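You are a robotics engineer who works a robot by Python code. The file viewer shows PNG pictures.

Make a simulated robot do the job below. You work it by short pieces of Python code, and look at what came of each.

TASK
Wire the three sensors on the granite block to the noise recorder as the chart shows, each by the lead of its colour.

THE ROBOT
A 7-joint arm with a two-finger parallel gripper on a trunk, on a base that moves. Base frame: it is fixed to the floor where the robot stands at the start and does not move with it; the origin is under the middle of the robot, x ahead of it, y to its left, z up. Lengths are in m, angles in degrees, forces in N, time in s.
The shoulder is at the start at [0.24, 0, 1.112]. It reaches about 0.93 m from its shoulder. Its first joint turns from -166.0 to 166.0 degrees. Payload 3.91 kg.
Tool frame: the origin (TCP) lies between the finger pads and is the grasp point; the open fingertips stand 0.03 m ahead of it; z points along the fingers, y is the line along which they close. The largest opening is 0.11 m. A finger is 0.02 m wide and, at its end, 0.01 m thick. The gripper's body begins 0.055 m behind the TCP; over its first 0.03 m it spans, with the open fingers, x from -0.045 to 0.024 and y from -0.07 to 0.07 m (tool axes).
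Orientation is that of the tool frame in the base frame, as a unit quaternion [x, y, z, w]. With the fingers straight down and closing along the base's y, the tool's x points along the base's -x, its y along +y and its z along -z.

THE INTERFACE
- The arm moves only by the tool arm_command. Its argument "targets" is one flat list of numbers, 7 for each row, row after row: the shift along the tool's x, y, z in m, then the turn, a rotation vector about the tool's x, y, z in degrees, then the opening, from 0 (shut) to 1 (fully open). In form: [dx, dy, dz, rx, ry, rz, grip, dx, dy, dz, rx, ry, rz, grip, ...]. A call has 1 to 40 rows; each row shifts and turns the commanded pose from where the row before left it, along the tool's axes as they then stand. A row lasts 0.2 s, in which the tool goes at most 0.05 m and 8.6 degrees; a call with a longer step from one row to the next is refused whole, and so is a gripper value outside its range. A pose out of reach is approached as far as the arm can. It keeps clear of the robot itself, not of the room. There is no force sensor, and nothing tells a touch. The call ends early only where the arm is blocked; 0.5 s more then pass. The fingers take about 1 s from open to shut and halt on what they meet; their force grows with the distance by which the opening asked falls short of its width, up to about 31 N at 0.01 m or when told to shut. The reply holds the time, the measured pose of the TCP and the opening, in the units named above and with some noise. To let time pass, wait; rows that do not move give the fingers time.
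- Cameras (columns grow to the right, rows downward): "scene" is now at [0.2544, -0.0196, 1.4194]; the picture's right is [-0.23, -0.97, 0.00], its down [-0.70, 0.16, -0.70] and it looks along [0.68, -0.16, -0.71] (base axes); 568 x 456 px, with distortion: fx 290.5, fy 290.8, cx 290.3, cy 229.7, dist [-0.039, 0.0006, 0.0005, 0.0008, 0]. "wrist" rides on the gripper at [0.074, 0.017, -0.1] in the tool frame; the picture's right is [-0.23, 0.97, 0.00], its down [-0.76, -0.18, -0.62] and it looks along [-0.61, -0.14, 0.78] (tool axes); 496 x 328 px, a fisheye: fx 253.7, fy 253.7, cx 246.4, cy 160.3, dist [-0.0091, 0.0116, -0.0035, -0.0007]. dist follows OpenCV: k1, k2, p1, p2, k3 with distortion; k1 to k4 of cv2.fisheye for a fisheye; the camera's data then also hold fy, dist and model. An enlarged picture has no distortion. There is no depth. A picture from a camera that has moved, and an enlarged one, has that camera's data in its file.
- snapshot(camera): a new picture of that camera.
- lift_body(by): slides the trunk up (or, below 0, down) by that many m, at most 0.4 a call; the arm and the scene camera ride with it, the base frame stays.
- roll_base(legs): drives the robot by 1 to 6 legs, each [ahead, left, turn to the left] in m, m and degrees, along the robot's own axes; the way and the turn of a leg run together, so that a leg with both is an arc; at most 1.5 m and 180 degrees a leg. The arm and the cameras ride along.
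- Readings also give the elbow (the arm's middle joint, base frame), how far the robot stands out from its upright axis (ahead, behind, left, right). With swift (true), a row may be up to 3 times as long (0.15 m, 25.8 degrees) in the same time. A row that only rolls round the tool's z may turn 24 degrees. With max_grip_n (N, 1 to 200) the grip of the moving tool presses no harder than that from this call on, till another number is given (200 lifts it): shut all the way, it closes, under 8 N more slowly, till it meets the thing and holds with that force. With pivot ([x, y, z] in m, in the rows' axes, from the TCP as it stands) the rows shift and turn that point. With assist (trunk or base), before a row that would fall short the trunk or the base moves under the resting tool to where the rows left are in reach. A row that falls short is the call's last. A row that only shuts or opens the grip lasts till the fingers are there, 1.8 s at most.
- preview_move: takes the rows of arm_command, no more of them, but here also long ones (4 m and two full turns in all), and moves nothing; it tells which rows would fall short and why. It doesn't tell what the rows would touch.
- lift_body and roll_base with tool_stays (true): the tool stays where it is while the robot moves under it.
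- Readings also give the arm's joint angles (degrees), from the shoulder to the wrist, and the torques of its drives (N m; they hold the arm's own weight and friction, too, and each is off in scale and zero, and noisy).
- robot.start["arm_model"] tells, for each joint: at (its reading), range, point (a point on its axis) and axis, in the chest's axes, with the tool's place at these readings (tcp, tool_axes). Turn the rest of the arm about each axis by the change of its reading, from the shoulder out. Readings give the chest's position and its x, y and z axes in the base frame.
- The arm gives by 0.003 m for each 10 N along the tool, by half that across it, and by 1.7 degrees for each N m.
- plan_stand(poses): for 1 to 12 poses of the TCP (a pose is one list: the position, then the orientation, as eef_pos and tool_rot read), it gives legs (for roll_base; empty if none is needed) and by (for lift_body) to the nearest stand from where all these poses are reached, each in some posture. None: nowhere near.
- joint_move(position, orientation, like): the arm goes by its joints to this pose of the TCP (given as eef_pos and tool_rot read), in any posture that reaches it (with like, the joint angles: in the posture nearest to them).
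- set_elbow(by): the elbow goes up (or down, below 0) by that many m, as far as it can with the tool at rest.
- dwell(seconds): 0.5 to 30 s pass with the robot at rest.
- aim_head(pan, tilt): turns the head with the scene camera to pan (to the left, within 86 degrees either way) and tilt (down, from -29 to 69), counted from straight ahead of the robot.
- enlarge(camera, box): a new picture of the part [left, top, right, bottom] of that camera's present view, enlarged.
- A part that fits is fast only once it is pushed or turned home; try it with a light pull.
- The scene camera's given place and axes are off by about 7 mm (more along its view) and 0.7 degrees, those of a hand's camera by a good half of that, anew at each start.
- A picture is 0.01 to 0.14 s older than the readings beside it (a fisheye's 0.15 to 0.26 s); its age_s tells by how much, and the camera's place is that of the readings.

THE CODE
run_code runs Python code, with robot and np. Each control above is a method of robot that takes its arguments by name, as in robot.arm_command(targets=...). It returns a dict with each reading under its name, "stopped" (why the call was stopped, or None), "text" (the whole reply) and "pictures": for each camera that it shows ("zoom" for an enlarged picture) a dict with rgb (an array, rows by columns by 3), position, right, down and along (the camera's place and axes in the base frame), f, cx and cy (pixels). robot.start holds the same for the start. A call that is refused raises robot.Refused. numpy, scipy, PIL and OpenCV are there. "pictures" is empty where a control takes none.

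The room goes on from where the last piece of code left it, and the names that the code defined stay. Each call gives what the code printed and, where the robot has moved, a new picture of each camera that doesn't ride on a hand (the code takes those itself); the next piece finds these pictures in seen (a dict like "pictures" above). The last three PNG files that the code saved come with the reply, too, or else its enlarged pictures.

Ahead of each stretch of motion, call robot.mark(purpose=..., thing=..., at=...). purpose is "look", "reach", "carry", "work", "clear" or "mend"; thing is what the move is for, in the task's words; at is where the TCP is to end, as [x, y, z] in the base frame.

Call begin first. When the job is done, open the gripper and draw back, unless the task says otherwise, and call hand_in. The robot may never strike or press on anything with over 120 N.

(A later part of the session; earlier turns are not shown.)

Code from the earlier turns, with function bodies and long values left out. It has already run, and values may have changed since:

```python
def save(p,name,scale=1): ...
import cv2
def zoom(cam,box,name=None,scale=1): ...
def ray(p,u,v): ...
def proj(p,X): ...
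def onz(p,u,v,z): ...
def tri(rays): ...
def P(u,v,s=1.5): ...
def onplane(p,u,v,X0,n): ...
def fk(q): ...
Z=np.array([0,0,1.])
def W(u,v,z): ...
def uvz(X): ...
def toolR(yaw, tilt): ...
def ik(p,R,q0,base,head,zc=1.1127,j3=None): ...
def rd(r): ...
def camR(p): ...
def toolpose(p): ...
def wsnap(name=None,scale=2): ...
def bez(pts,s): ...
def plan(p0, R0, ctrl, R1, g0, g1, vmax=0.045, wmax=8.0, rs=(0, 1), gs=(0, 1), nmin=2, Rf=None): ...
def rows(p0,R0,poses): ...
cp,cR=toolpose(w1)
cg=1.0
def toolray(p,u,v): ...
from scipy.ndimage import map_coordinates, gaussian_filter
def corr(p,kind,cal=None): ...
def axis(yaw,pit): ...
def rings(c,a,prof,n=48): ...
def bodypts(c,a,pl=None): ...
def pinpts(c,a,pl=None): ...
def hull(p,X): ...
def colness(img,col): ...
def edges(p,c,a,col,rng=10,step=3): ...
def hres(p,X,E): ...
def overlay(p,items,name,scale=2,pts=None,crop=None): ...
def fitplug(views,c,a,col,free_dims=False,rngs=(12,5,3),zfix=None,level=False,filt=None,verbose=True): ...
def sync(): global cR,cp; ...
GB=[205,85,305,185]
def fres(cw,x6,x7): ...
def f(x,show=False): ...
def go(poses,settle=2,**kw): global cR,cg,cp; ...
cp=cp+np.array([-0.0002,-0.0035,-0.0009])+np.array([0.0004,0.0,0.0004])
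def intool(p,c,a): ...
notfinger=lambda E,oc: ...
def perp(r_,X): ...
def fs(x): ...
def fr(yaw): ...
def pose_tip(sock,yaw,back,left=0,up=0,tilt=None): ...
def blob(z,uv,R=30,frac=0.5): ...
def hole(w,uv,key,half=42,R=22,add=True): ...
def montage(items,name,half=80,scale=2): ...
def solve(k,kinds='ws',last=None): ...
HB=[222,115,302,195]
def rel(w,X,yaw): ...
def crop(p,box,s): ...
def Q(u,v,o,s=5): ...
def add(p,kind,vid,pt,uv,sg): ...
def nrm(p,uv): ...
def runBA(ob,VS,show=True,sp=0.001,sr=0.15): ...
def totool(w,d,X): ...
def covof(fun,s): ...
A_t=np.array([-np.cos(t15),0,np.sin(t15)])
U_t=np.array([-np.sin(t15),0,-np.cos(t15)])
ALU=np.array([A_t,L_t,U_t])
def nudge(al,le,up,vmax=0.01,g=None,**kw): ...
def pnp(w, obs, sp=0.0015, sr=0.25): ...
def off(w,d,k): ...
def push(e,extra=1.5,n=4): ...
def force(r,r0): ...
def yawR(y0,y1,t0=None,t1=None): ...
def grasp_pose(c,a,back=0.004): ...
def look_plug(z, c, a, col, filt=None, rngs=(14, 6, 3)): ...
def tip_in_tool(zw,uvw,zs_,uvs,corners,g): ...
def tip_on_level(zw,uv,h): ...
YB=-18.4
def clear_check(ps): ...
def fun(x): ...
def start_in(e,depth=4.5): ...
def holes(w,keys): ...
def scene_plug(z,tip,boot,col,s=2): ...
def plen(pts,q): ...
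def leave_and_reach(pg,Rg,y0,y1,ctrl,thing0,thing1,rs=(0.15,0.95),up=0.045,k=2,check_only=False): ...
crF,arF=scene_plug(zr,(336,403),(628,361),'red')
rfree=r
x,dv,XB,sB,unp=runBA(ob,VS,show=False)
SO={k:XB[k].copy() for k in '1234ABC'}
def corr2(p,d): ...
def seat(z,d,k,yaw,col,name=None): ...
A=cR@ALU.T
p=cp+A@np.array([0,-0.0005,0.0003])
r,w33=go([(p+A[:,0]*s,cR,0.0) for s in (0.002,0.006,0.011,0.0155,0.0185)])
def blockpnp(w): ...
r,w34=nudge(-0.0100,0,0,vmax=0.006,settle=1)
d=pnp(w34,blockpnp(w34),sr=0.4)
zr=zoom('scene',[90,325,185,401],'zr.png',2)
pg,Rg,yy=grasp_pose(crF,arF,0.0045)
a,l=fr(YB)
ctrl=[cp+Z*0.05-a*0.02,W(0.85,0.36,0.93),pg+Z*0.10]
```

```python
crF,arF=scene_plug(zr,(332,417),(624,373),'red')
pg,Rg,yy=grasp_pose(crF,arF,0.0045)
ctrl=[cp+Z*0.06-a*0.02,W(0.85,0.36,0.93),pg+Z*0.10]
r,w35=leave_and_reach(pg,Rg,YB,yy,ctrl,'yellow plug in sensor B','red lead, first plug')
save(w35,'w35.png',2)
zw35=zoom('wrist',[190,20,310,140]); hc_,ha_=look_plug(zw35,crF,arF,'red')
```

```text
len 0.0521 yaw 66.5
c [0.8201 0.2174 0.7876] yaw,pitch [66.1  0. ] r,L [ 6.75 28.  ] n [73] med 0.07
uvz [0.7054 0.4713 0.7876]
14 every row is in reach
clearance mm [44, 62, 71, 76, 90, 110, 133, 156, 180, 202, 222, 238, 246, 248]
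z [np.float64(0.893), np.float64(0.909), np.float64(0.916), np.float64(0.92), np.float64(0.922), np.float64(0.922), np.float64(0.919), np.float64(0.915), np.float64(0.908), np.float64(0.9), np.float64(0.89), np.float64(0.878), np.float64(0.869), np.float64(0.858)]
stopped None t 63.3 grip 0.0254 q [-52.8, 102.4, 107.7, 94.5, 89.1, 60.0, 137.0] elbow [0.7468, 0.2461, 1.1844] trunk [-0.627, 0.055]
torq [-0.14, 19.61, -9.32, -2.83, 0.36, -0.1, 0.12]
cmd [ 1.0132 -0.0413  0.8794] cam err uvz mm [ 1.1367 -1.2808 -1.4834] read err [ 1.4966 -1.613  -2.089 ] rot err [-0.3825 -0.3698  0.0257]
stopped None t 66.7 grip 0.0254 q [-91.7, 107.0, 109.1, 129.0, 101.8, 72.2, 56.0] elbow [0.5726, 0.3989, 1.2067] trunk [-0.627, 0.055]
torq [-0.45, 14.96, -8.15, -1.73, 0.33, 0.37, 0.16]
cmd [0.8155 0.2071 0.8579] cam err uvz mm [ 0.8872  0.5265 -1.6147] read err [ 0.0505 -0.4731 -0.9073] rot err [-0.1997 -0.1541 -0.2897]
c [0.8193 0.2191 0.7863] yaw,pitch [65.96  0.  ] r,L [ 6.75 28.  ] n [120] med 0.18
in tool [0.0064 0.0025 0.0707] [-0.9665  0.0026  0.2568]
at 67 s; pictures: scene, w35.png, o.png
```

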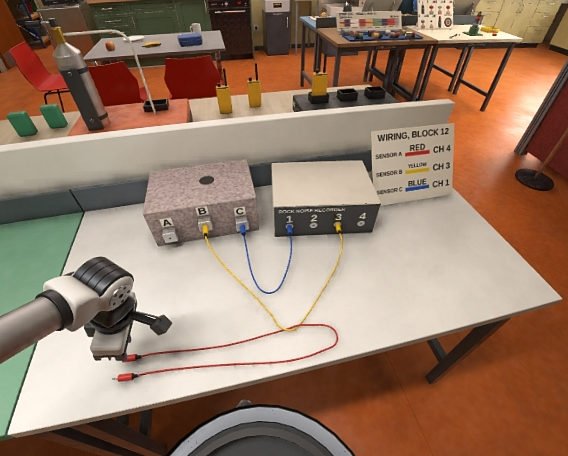

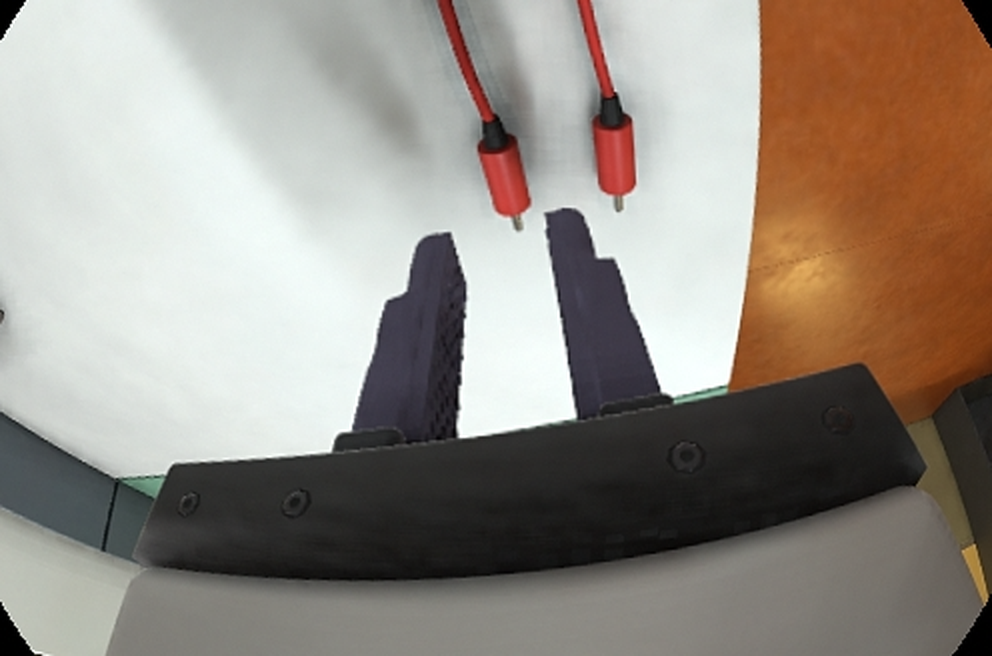

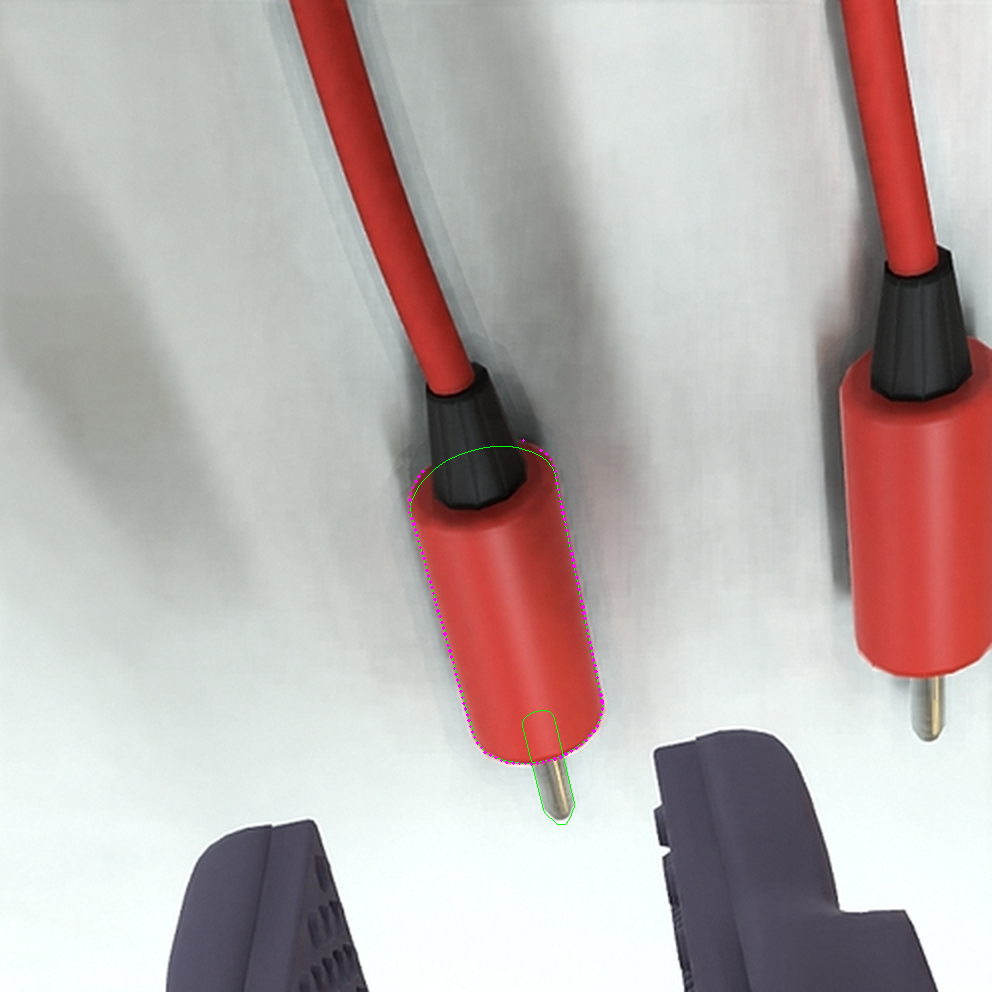

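```python
zch=zoom('scene',[362,115,472,211],'zch.png',1.3)
zall=zoom('scene',[150,195,390,387],'zall.png',2)
zqB=zoom('scene',[145,180,240,256])
cw=cp+cR@hc_; aw=cR@ha_; pg,Rg,yy=grasp_pose(cw,aw,0.0045); print(cw,yy,pg)
r,w36=go(plan(cp,cR,[pg+Z*0.025,pg],Rg,cg,cg,vmax=0.025))
zw36=zoom('wrist',GB)
hc_,ha_=look_plug(zw36,cw,aw,'red')
```

```text
[0.8181 0.2192 0.7879] 66.24843228583447 [0.8135 0.2089 0.8129]
stopped None t 67.6 grip 0.0254 q [-89.4, 103.0, 114.9, 127.1, 107.9, 70.5, 53.3] elbow [0.58, 0.3967, 1.1799] trunk [-0.627, 0.055]
torq [-0.54, 14.76, -8.02, -0.65, 0.29, 0.44, 0.09]
cmd [0.8135 0.2089 0.8129] cam err uvz mm [2.0417 0.0068 0.0475] read err [ 1.2483 -1.0073 -1.0073] rot err [-0.0963 -0.0676  0.0648]
c [0.8189 0.219  0.7876] yaw,pitch [66.36  0.  ] r,L [ 6.75 28.  ] n [168] med 0.64
in tool [-0.0044  0.0012  0.0274] [-0.9662  0.0008  0.2578]
at 68 s; pictures: scene, zch.png, zall.png, o.png
```

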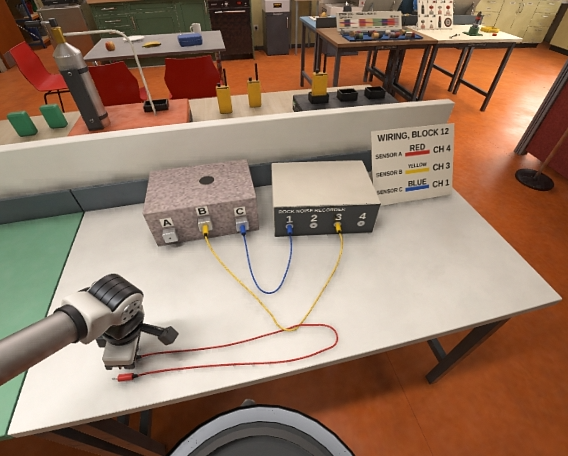

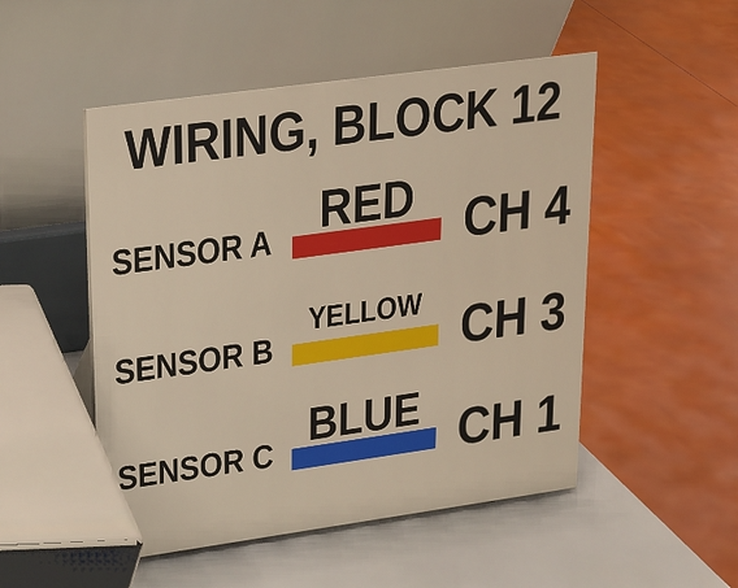

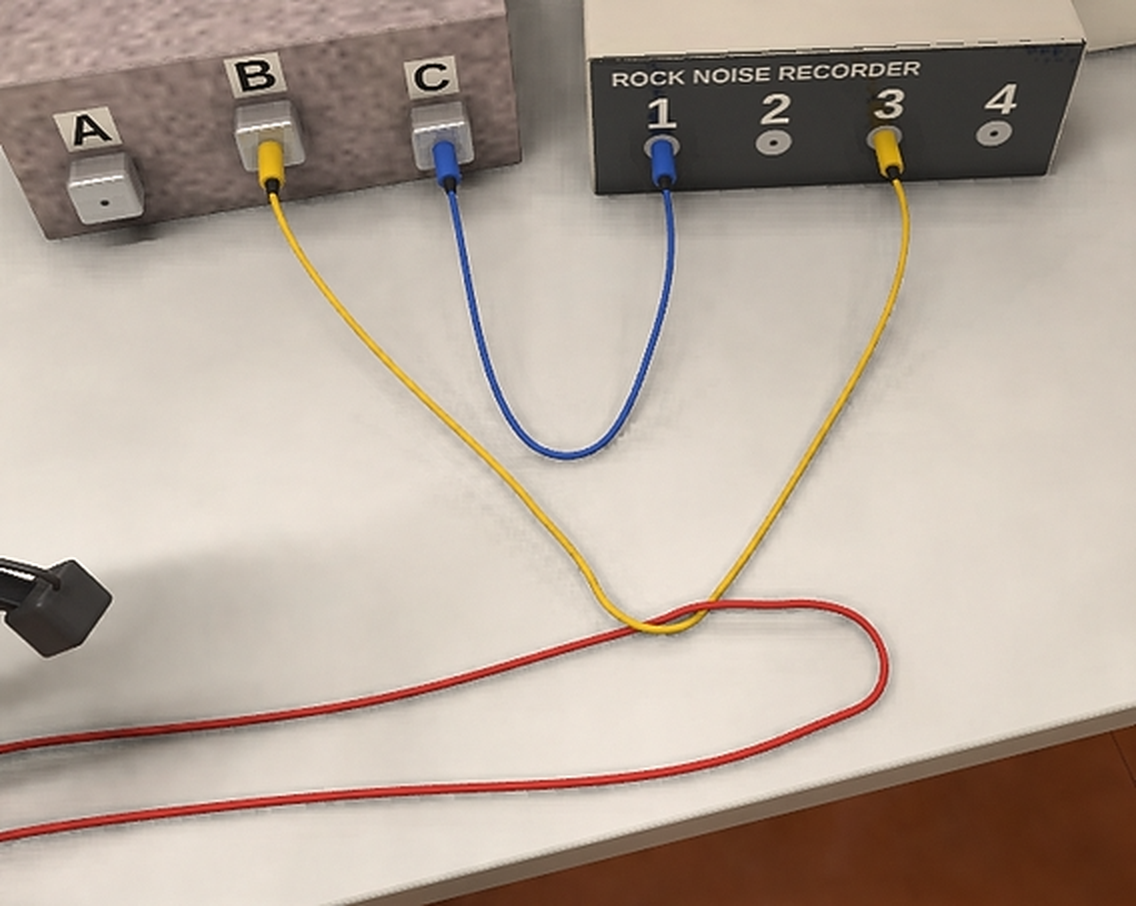

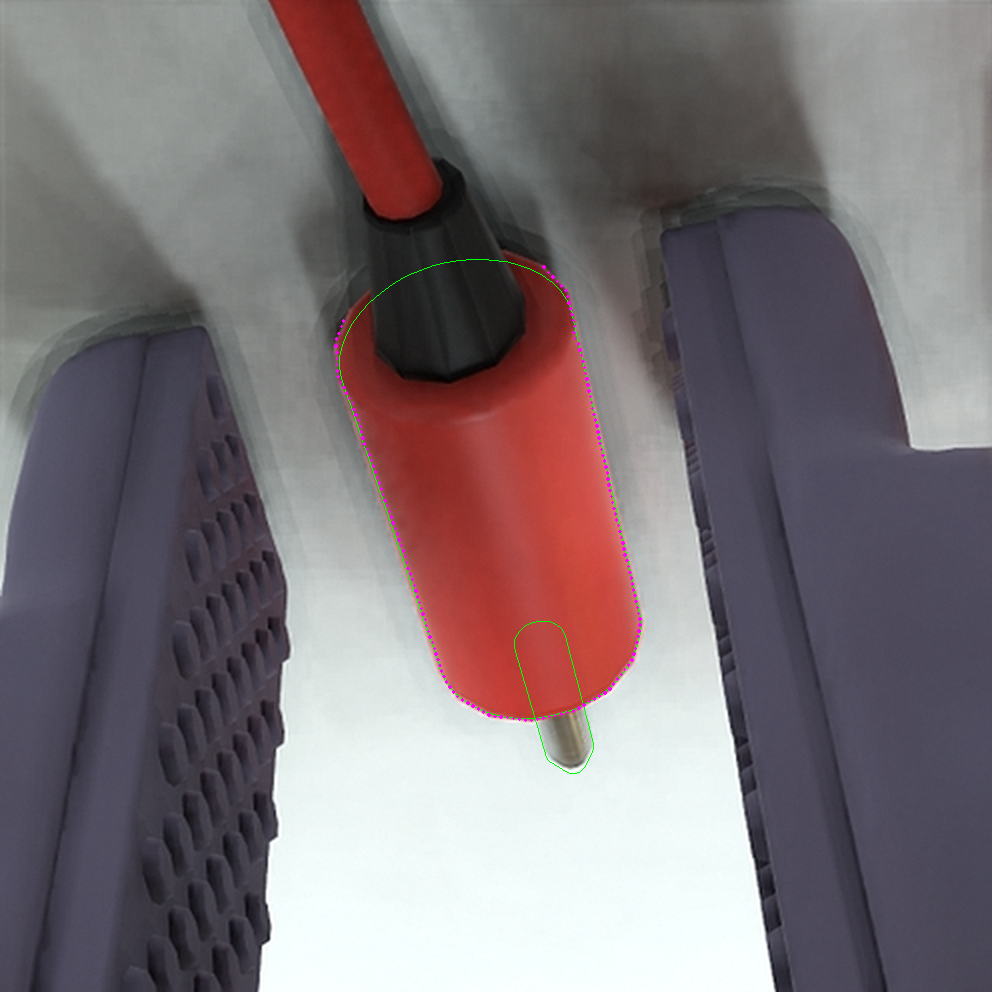

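```python
hlev=U_t@hc_; print(hlev)
r,w37=go([(cp,cR,0.0)],settle=1)
zw37=zoom('wrist',GB,'zw37.png',2)
assert 0.0115<r['grip_width']<0.0135
htip=tip_on_level(zw37,P(549,752,2),hlev-0.0001)+A_t*0.0015
BIAS=W(-0.001,0.002,0.0013)
p1,R1=pose_tip(SO['A'],YB,0.006,0.0005,0.0); p1=p1+BIAS
a,l=fr(YB)
ps=plan(cp,cR,[cp+Z*0.05,W(0.82,0.43,0.87),p1-a*0.06,p1],R1,0,0,vmax=0.035,wmax=8.3,rs=(0.1,0.85),Rf=yawR(yy,YB))
clear_check(ps); t=robot.preview_move(targets=rows(cp,cR,ps))['text']; print(t); assert 'every row' in t
robot.mark(purpose='carry',thing='red lead, first plug to sensor A',at=[float(x) for x in pose_tip(SO['A'],YB,-0.014)[0]])
r,w38=go(ps); save(w38,'w38.png',2); rfree=r
zw38=zoom('wrist',HB,'zw38.png',2)
```

```text
-0.02529898129284855
stopped None t 68.6 grip 0.0127 q [-89.5, 103.0, 114.9, 127.1, 107.9, 70.5, 53.3] elbow [0.58, 0.3967, 1.1799] trunk [-0.627, 0.055]
torq [-0.71, 14.85, -7.59, -0.55, 0.35, 0.33, 0.12]
cmd [0.8135 0.2089 0.8129] cam err uvz mm [ 2.1735 -0.0425  0.0649] read err [ 1.3429 -0.9749 -0.9073] rot err [-0.0911 -0.0782  0.0686]
clearance mm [248, 236, 220, 203, 184, 165, 147, 130, 114, 100, 88, 74, 52, 40]
every row is in reach
stopped None t 72.1 grip 0.0127 q [-62.9, 97.8, 106.6, 92.1, 90.1, 60.1, 149.3] elbow [0.7165, 0.2978, 1.1519] trunk [-0.627, 0.055]
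torq [-0.67, 19.16, -9.5, -2.02, 0.42, -0.35, 0.1]
cmd [1.0308 0.058  0.8572] cam err uvz mm [ 0.0531 -0.9631 -2.767 ] read err [-0.2296 -2.0079 -3.5336] rot err [-0.2702  0.0555  0.0372]
at 72 s; pictures: scene, zw37.png, w38.png, zw38.png
```

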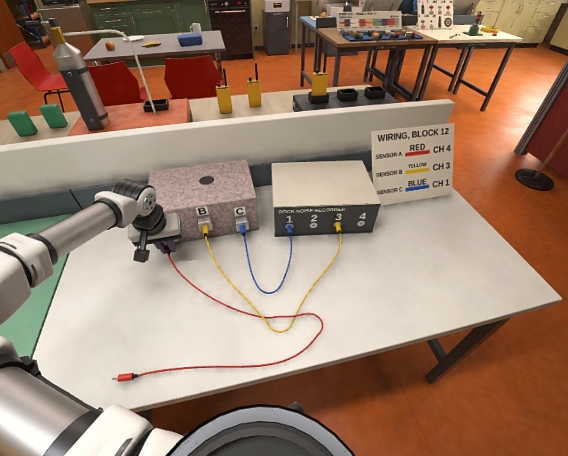

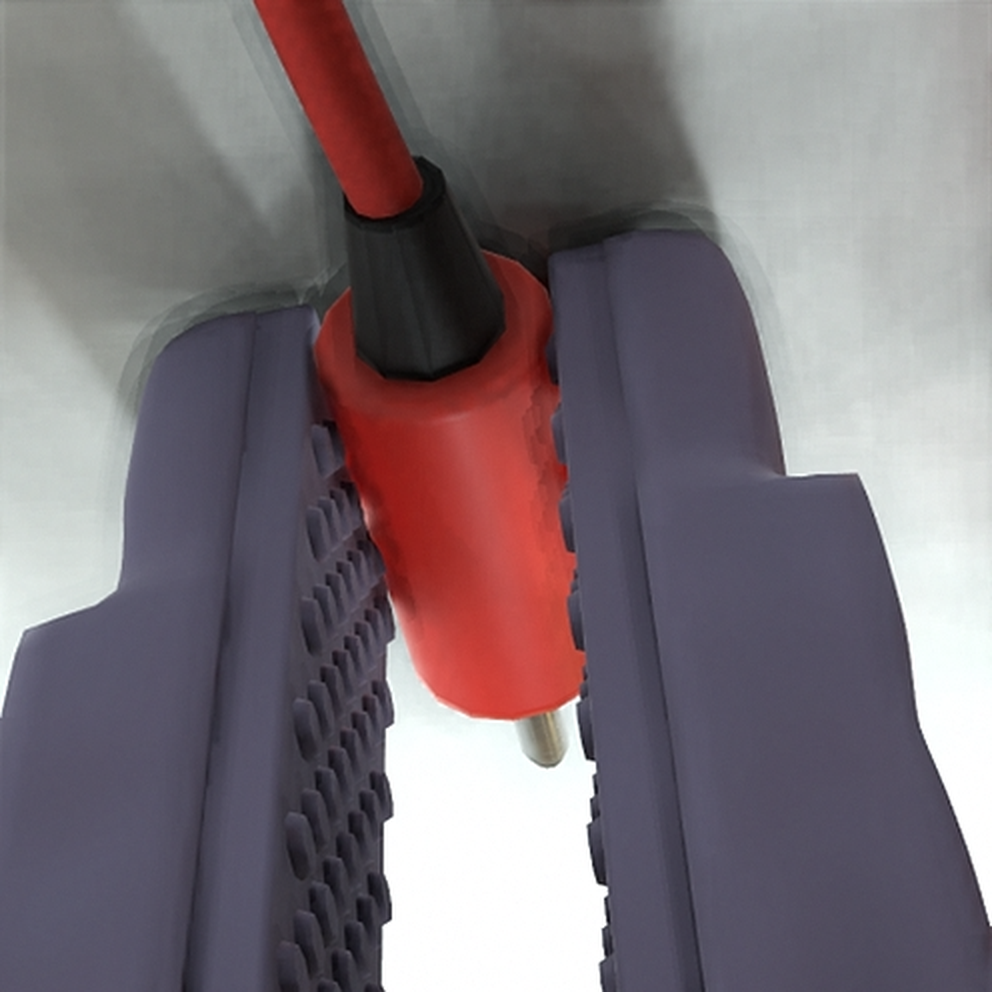

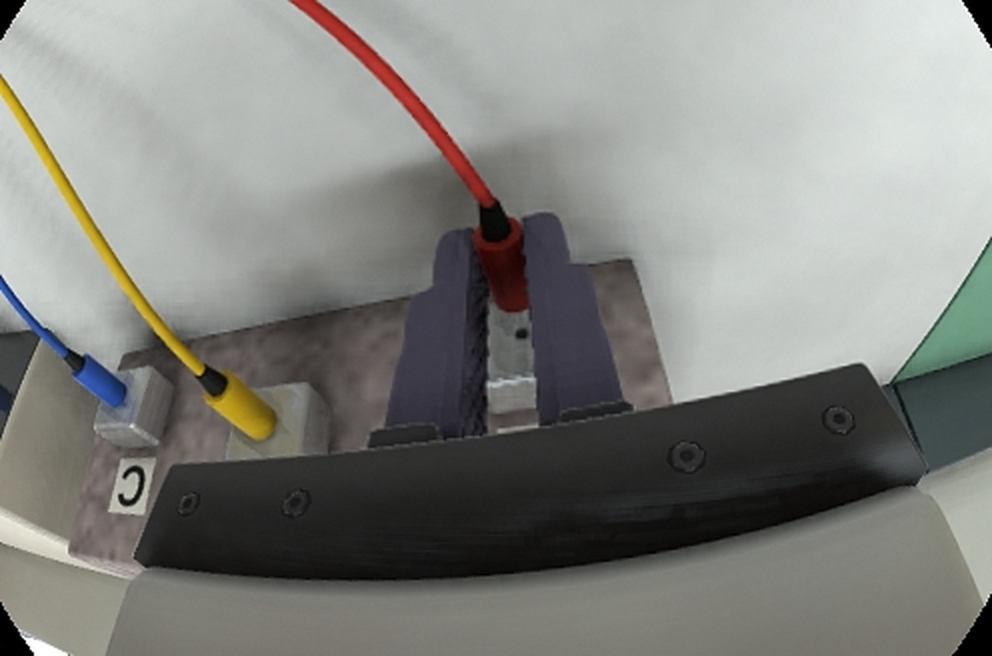

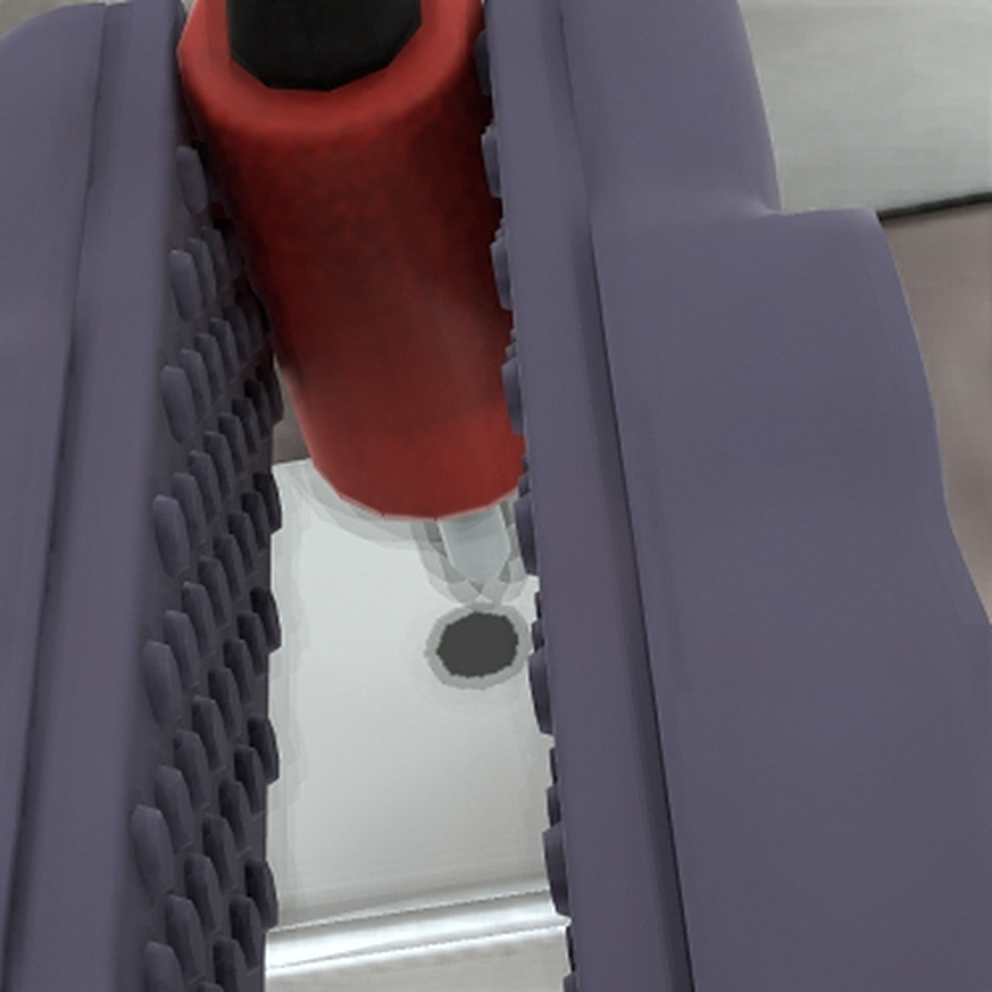

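```python
def corners(w,keys):
    o=[]
    for k in keys:
        uv=proj(corr(w,'w'),[XB[k]])[0]
        z=zoom('wrist',[uv[0]-30,uv[1]-30,uv[0]+30,uv[1]+30]); g=proj(corr(z,'w'),[XB[k]])[0]
        im=gaussian_filter(np.asarray(z['rgb']).astype(np.float32).mean(2),1.0); Hs=cv2.cornerMinEigenVal(im,9,3)
        yy_,xx_=np.mgrid[:im.shape[0],:im.shape[1]]; j=np.argmax(np.where(np.hypot(xx_-g[0],yy_-g[1])<24,Hs,0)); y0,x0=np.unravel_index(j,im.shape)
        c=cv2.cornerSubPix(im,np.array([[[x0,y0]]],np.float32),(9,9),(-1,-1),(3,40,0.01))[0,0]; print(k,g.round(1),c); o.append((z,c.astype(float),XB[k],1.2))
    return o
o38=corners(w38,['Cbl','Ctl']); cA,ax=blob(zw38,P(477,646,2),16); print(cA*2,ax)
montage([(z,c) for z,c,_,_ in o38]+[(zw38,cA)],'m.png')
htip=tip_on_level(zw38,P(478,557,2),hlev-0.0001)+A_t*0.0015; print(htip,tip_on_level(zw37,P(546,747,2),hlev-0.0001)+A_t*0.0015)
d38=pnp(w38,o38+[(zw38,cA,SO['A'],0.6)]); e=off(w38,d38,'A')
zB=zoom('wrist',[90,165,170,245]); seat(zB,d38,'B',YB,'yellow','o.png')
```

```text
Cbl [284.4 223.1] [284.1507 212.759 ]
Ctl [290.2 216.3] [288.3653 208.2616]
[477.4282 644.2755] [15.9798 20.4773]
[-0.0306 -0.0002  0.0345] [-0.0305 -0.0003  0.0345]
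pnp [ 0.81 -0.36  1.03] [-0.07 -0.08  0.01] res [0.6 0.6 0. ]
hole - tip (ahead,left,up) mm [ 6.4224 -1.3809  0.1448]
B gap to face mm -0.68 side 0.75 yaw -20.4 149
at 72 s; pictures: m.png, o.png
```

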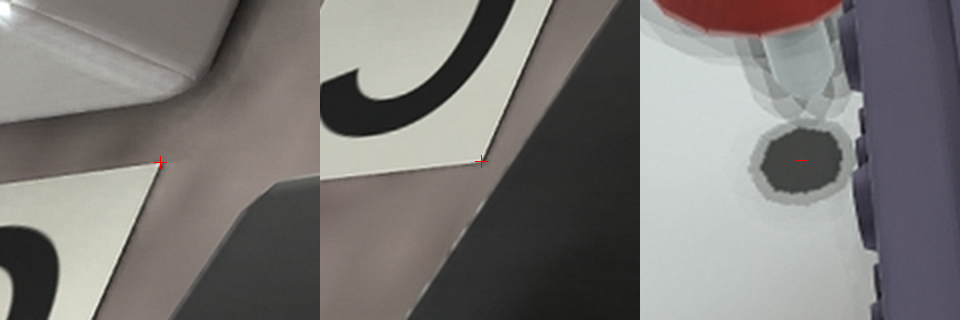

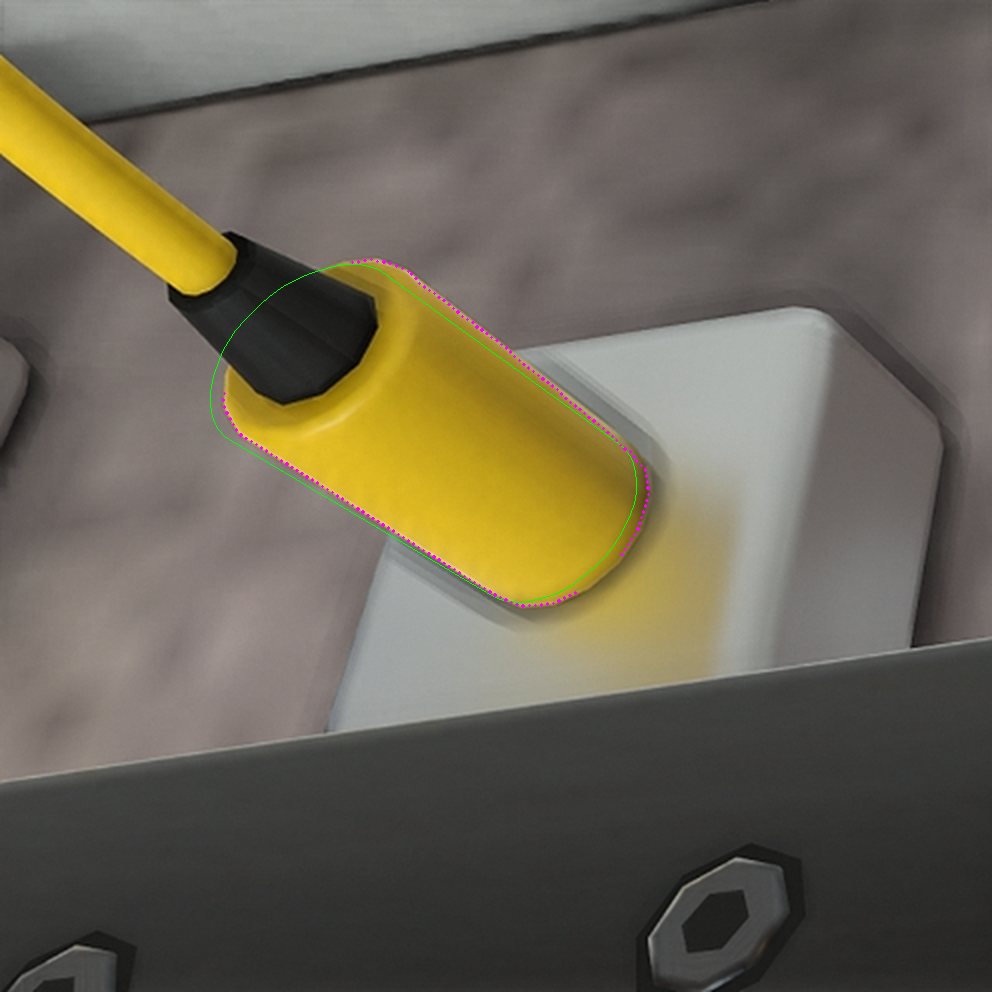

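```python
robot.mark(purpose='work',thing='red plug into sensor A',at=[float(v) for v in cp+cR@A_t*0.021])
r,w39=start_in([6.5,-1.3,0.1]); force(r,rfree)
zw39=zoom('wrist',HB,'zw39.png',2)
```

```text
stopped None t 73.1 grip 0.0127 q [-61.4, 97.3, 106.4, 89.7, 89.4, 60.5, 150.5] elbow [0.7208, 0.2928, 1.1484] trunk [-0.627, 0.055]
torq [-0.83, 20.01, -9.82, -3.78, 1.0, -0.49, 0.06]
cmd [1.0408 0.0533 0.8573] cam err uvz mm [-0.9956 -0.5525 -1.5669] read err [-1.0465 -2.1759 -2.2336] rot err [-0.3715  0.3109 -0.188 ]
push force (ahead,left,up) N [ 2.6  2.2 -0.1]
at 73 s; pictures: scene, zw39.png
```

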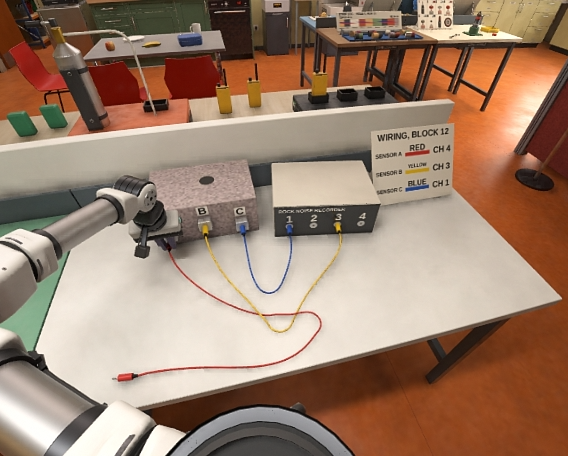

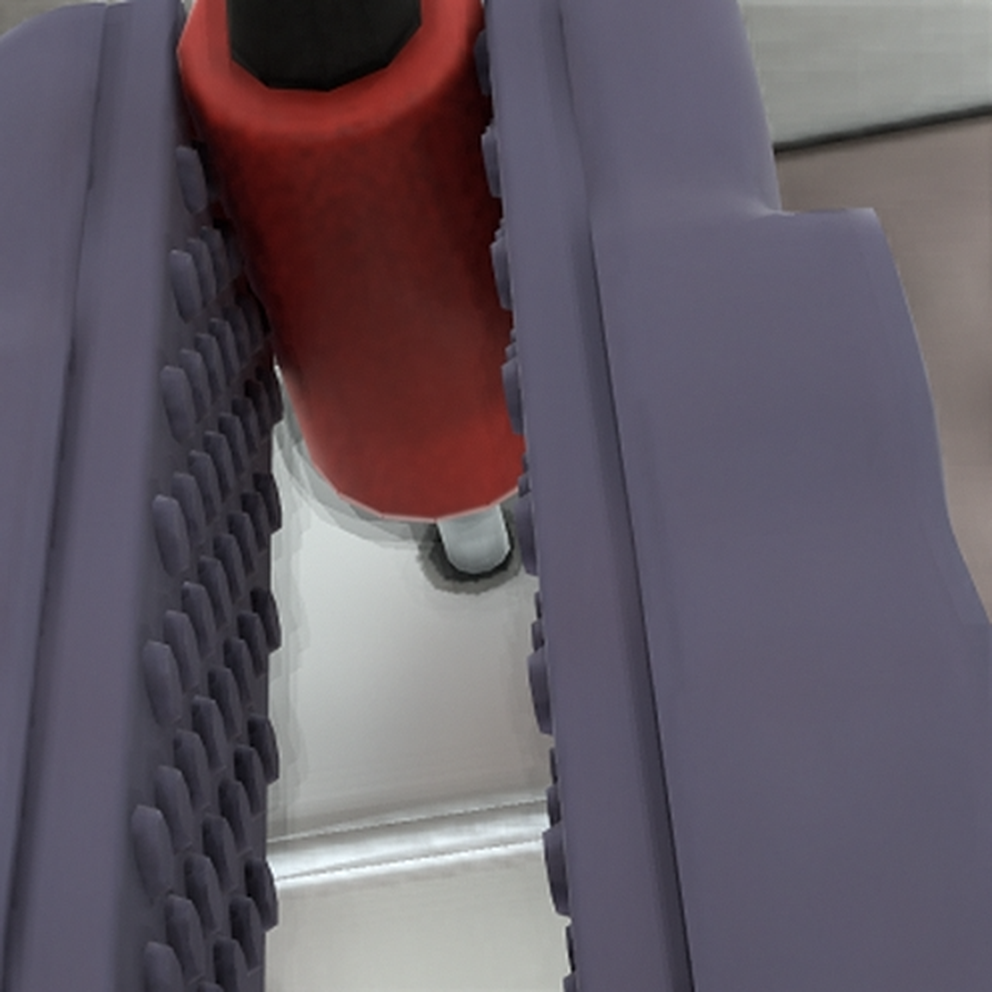

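```python
A=cR@ALU.T; p=cp+A@np.array([0,-0.0003,0.0])
r,w40=go([(p+A[:,0]*s,cR,0.0) for s in (0.002,0.006,0.011,0.015,0.0177)]); force(r,rfree)
zw40=zoom('wrist',HB,'zw40.png',2)
d=pnp(w40,corners(w40,['Cbl','Ctl']),sr=0.3); e=off(w40,d,'A')
zr=zoom('scene',[90,325,185,401],'zr.png',2)
```

```text
stopped None t 74.6 grip 0.0127 q [-59.0, 96.9, 106.4, 86.3, 88.6, 61.8, 151.8] elbow [0.7311, 0.2796, 1.1469] trunk [-0.627, 0.055]
torq [3.47, 22.42, -14.63, -6.35, 2.59, -5.53, 0.13]
cmd [1.0575 0.0474 0.8573] cam err uvz mm [-7.9705 -2.5725 -1.3869] read err [-7.6859 -1.3081 -1.8336] rot err [ 0.3854  0.8412 -0.2222]
push force (ahead,left,up) N [26.3 -0.7 -2.5]
Cbl [286.2 224.4] [268.7791 218.3277]
Ctl [292.8 216.5] [274.8623 213.7569]
pnp [1.61 0.1  0.08] [-0.02 -0.08  0.27] res [0.4 0.5]
hole - tip (ahead,left,up) mm [-14.4653   0.4257   0.1284]
at 75 s; pictures: scene, zw40.png, zr.png
```

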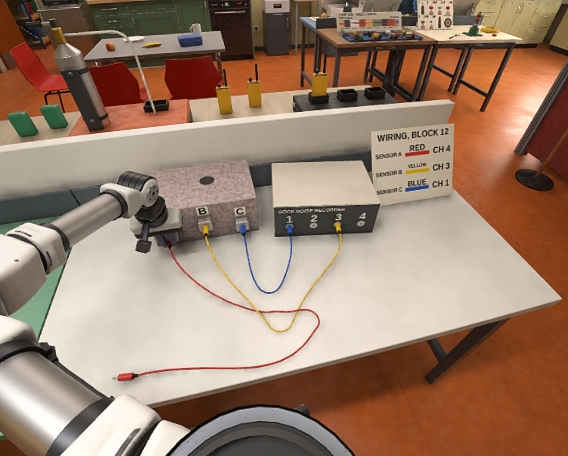

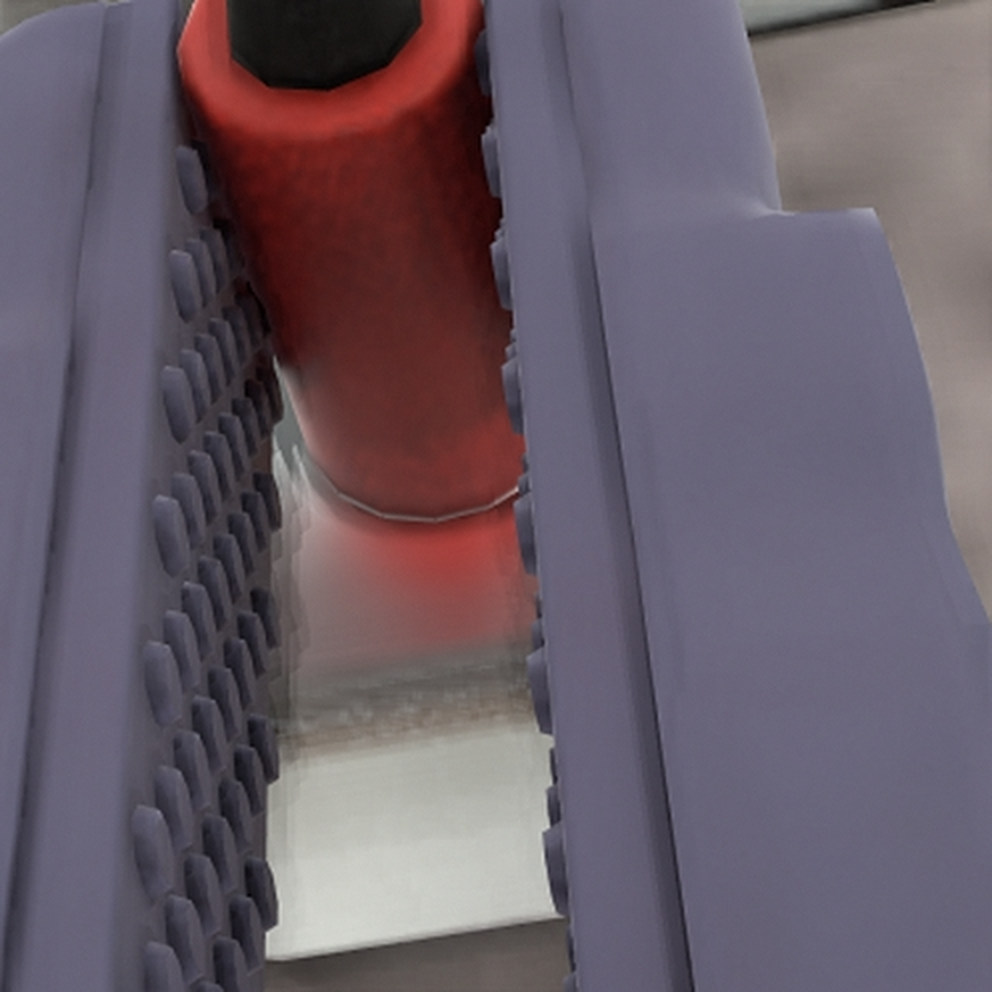

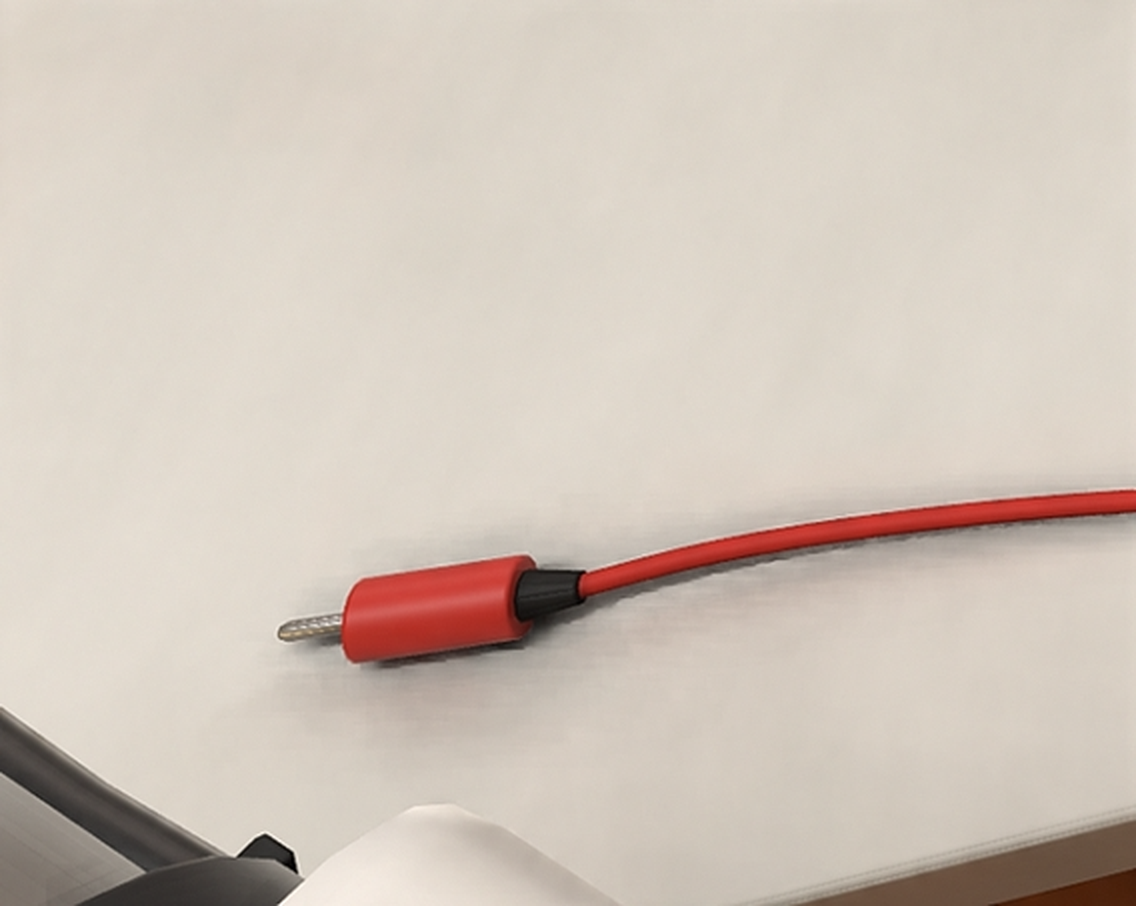

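```python
r,w41=nudge(-0.0095,0,0,vmax=0.006,settle=1); force(r,rfree)
d=pnp(w41,corners(w41,['Cbl','Ctl']),sr=0.3); e=off(w41,d,'A'); assert e[0]<-13.5
crN,arN=scene_plug(zr,(277,633),(584,586),'red')
pg,Rg,yy=grasp_pose(crN,arN,0.005); a,l=fr(YB)
ctrl=[cp+Z*0.06-a*0.02,W(0.84,0.43,0.92),pg+Z*0.10]
r,w42=leave_and_reach(pg,Rg,YB,yy,ctrl,'red plug in sensor A','red lead, second plug')
zw42=zoom('wrist',[190,20,310,140]); hc_,ha_=look_plug(zw42,crN,arN,'red')
zall=zoom('scene',[130,195,390,400],'zall.png',2)
```

```text
stopped None t 75.3 grip 0.0127 q [-60.0, 97.1, 106.5, 87.8, 89.7, 60.4, 150.6] elbow [0.7313, 0.2841, 1.1479] trunk [-0.627, 0.055]
torq [0.04, 18.19, -8.87, -1.02, -0.35, -0.02, 0.16]
cmd [1.0485 0.0504 0.8573] cam err uvz mm [ 1.5858 -0.2018 -0.9037] read err [ 1.697  -2.4278 -2.7336] rot err [-0.128  -0.4587 -0.0599]
push force (ahead,left,up) N [-2.6 -1.7 -0.6]
Cbl [286.1 224.4] [279.7433 226.9646]
Ctl [292.4 217.2] [282.3743 223.2595]
pnp [ 0.63 -0.27 -0.66] [0.05 0.06 0.09] res [0.8 1. ]
hole - tip (ahead,left,up) mm [-14.0124  -0.9168   0.1396]
len 0.0524 yaw 66.3
c [0.7839 0.2328 0.7876] yaw,pitch [66.05  0.  ] r,L [ 6.75 28.  ] n [76] med 0.14
uvz [0.6662 0.4742 0.7876]
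14 every row is in reach
clearance mm [28, 47, 59, 75, 97, 121, 149, 177, 206, 233, 257, 276, 285, 288]
z [np.float64(0.871), np.float64(0.888), np.float64(0.897), np.float64(0.903), np.float64(0.908), np.float64(0.91), np.float64(0.909), np.float64(0.907), np.float64(0.903), np.float64(0.897), np.float64(0.888), np.float64(0.878), np.float64(0.869), np.float64(0.858)]
stopped None t 76.3 grip 0.0257 q [-60.2, 96.9, 106.4, 87.9, 89.4, 60.4, 150.9] elbow [0.7246, 0.2852, 1.1486] trunk [-0.627, 0.055]
torq [-0.52, 19.67, -9.6, -2.55, 0.18, -0.2, 0.15]
cmd [1.0485 0.0504 0.8573] cam err uvz mm [ 0.6259 -0.8095 -4.162 ] read err [-0.7433 -1.7835 -2.8336] rot err [-0.5171 -0.2077 -0.0215]
stopped None t 79.6 grip 0.0257 q [-98.1, 107.8, 109.3, 134.8, 104.2, 71.5, 56.1] elbow [0.5328, 0.4091, 1.2085] trunk [-0.627, 0.055]
torq [-1.12, 14.35, -7.48, -0.97, 0.34, 0.26, 0.17]
cmd [0.7791 0.2221 0.8579] cam err uvz mm [-1.0541  0.0995 -2.8735] read err [ 0.4791 -1.4006 -4.1073] rot err [-0.0417 -0.2734 -0.2085]
c [0.7825 0.2341 0.7869] yaw,pitch [66.11  0.  ] r,L [ 6.75 28.  ] n [122] med 0.18
in tool [0.0058 0.0011 0.069 ] [-0.9656  0.0047  0.26  ]
at 80 s; pictures: scene, o.png, zall.png
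```

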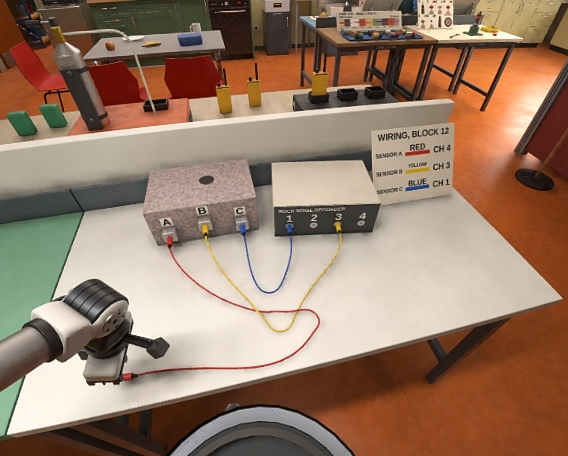

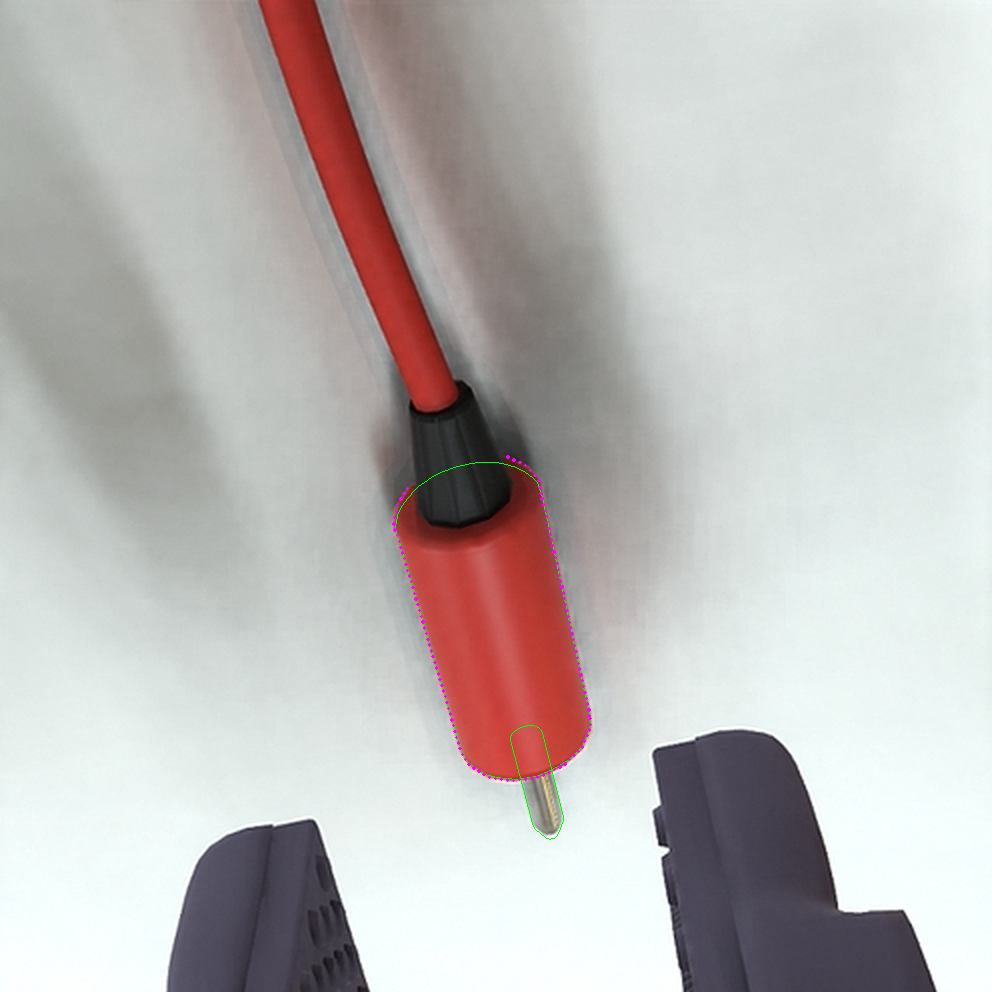

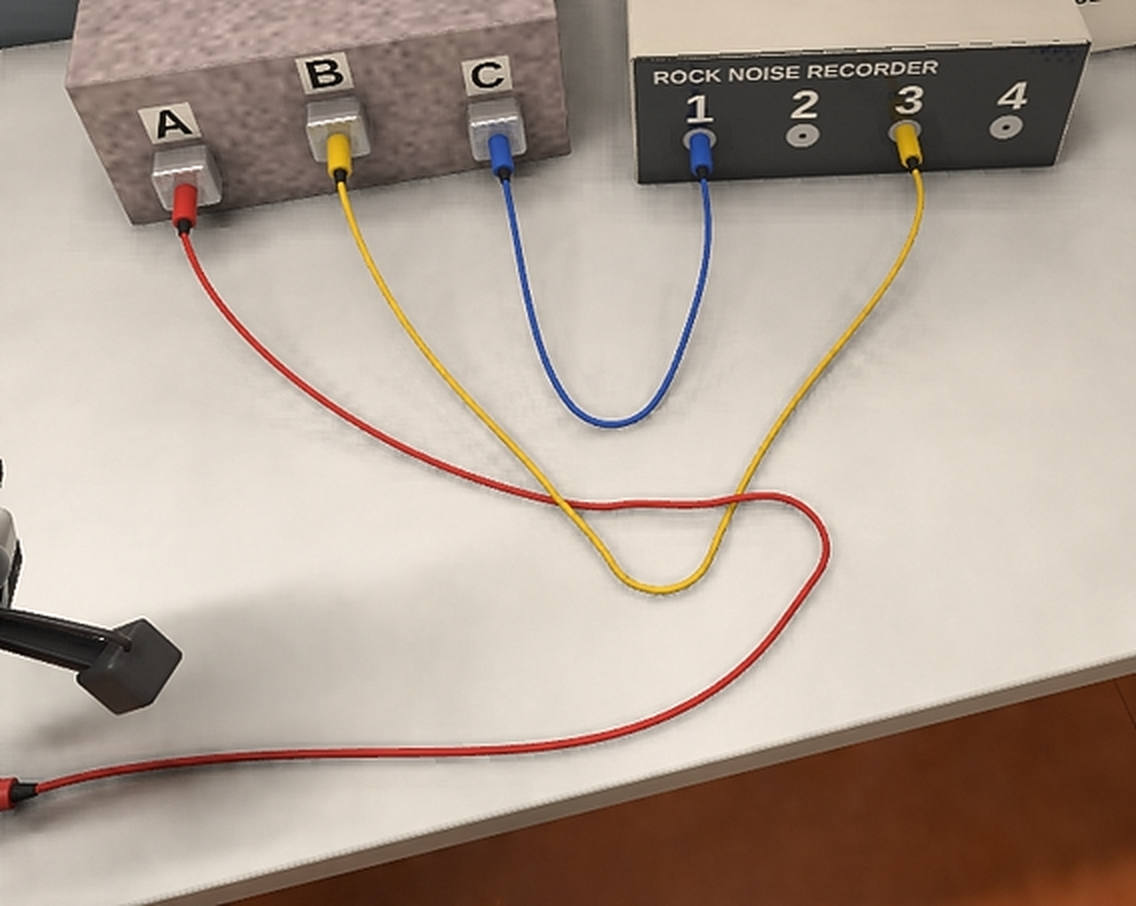

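```python
cp=cp-Z*0.0025
hc_,ha_=look_plug(zw42,crN,arN,'red')
cw=cp+cR@hc_; aw=cR@ha_; pg,Rg,yy=grasp_pose(cw,aw,0.005); print(cw,yy,pg)
r,w43=go(plan(cp,cR,[pg+Z*0.025,pg],Rg,cg,cg,vmax=0.025))
zw43=zoom('wrist',GB,'zw43.png',2)
hc_,ha_=look_plug(zw43,cw,aw,'red'); print(U_t@hc_)
```

```text
c [0.7822 0.2335 0.7876] yaw,pitch [66.11  0.  ] r,L [ 6.75 28.  ] n [123] med 0.14
in tool [0.0063 0.0011 0.0681] [-0.9656  0.0048  0.26  ]
[0.7828 0.2331 0.788 ] 66.3199694512407 [0.778  0.2223 0.8129]
stopped None t 80.5 grip 0.0257 q [-95.8, 102.9, 115.5, 133.0, 111.5, 70.9, 53.0] elbow [0.5459, 0.4132, 1.1804] trunk [-0.627, 0.055]
torq [-0.97, 14.66, -7.56, 0.28, 0.36, 0.27, 0.18]
cmd [0.778  0.2223 0.8129] cam err uvz mm [ 1.066   0.1509 -0.0781] read err [ 0.1866 -1.547  -0.6073] rot err [-0.0946 -0.3495 -0.0931]
c [0.7832 0.2323 0.7873] yaw,pitch [65.97  0.  ] r,L [ 6.75 28.  ] n [169] med 0.87
in tool [-0.004   0.0005  0.0275] [-0.9657 -0.0045  0.2597]
-0.02549587965530066
at 81 s; pictures: scene, zw43.png, o.png
```

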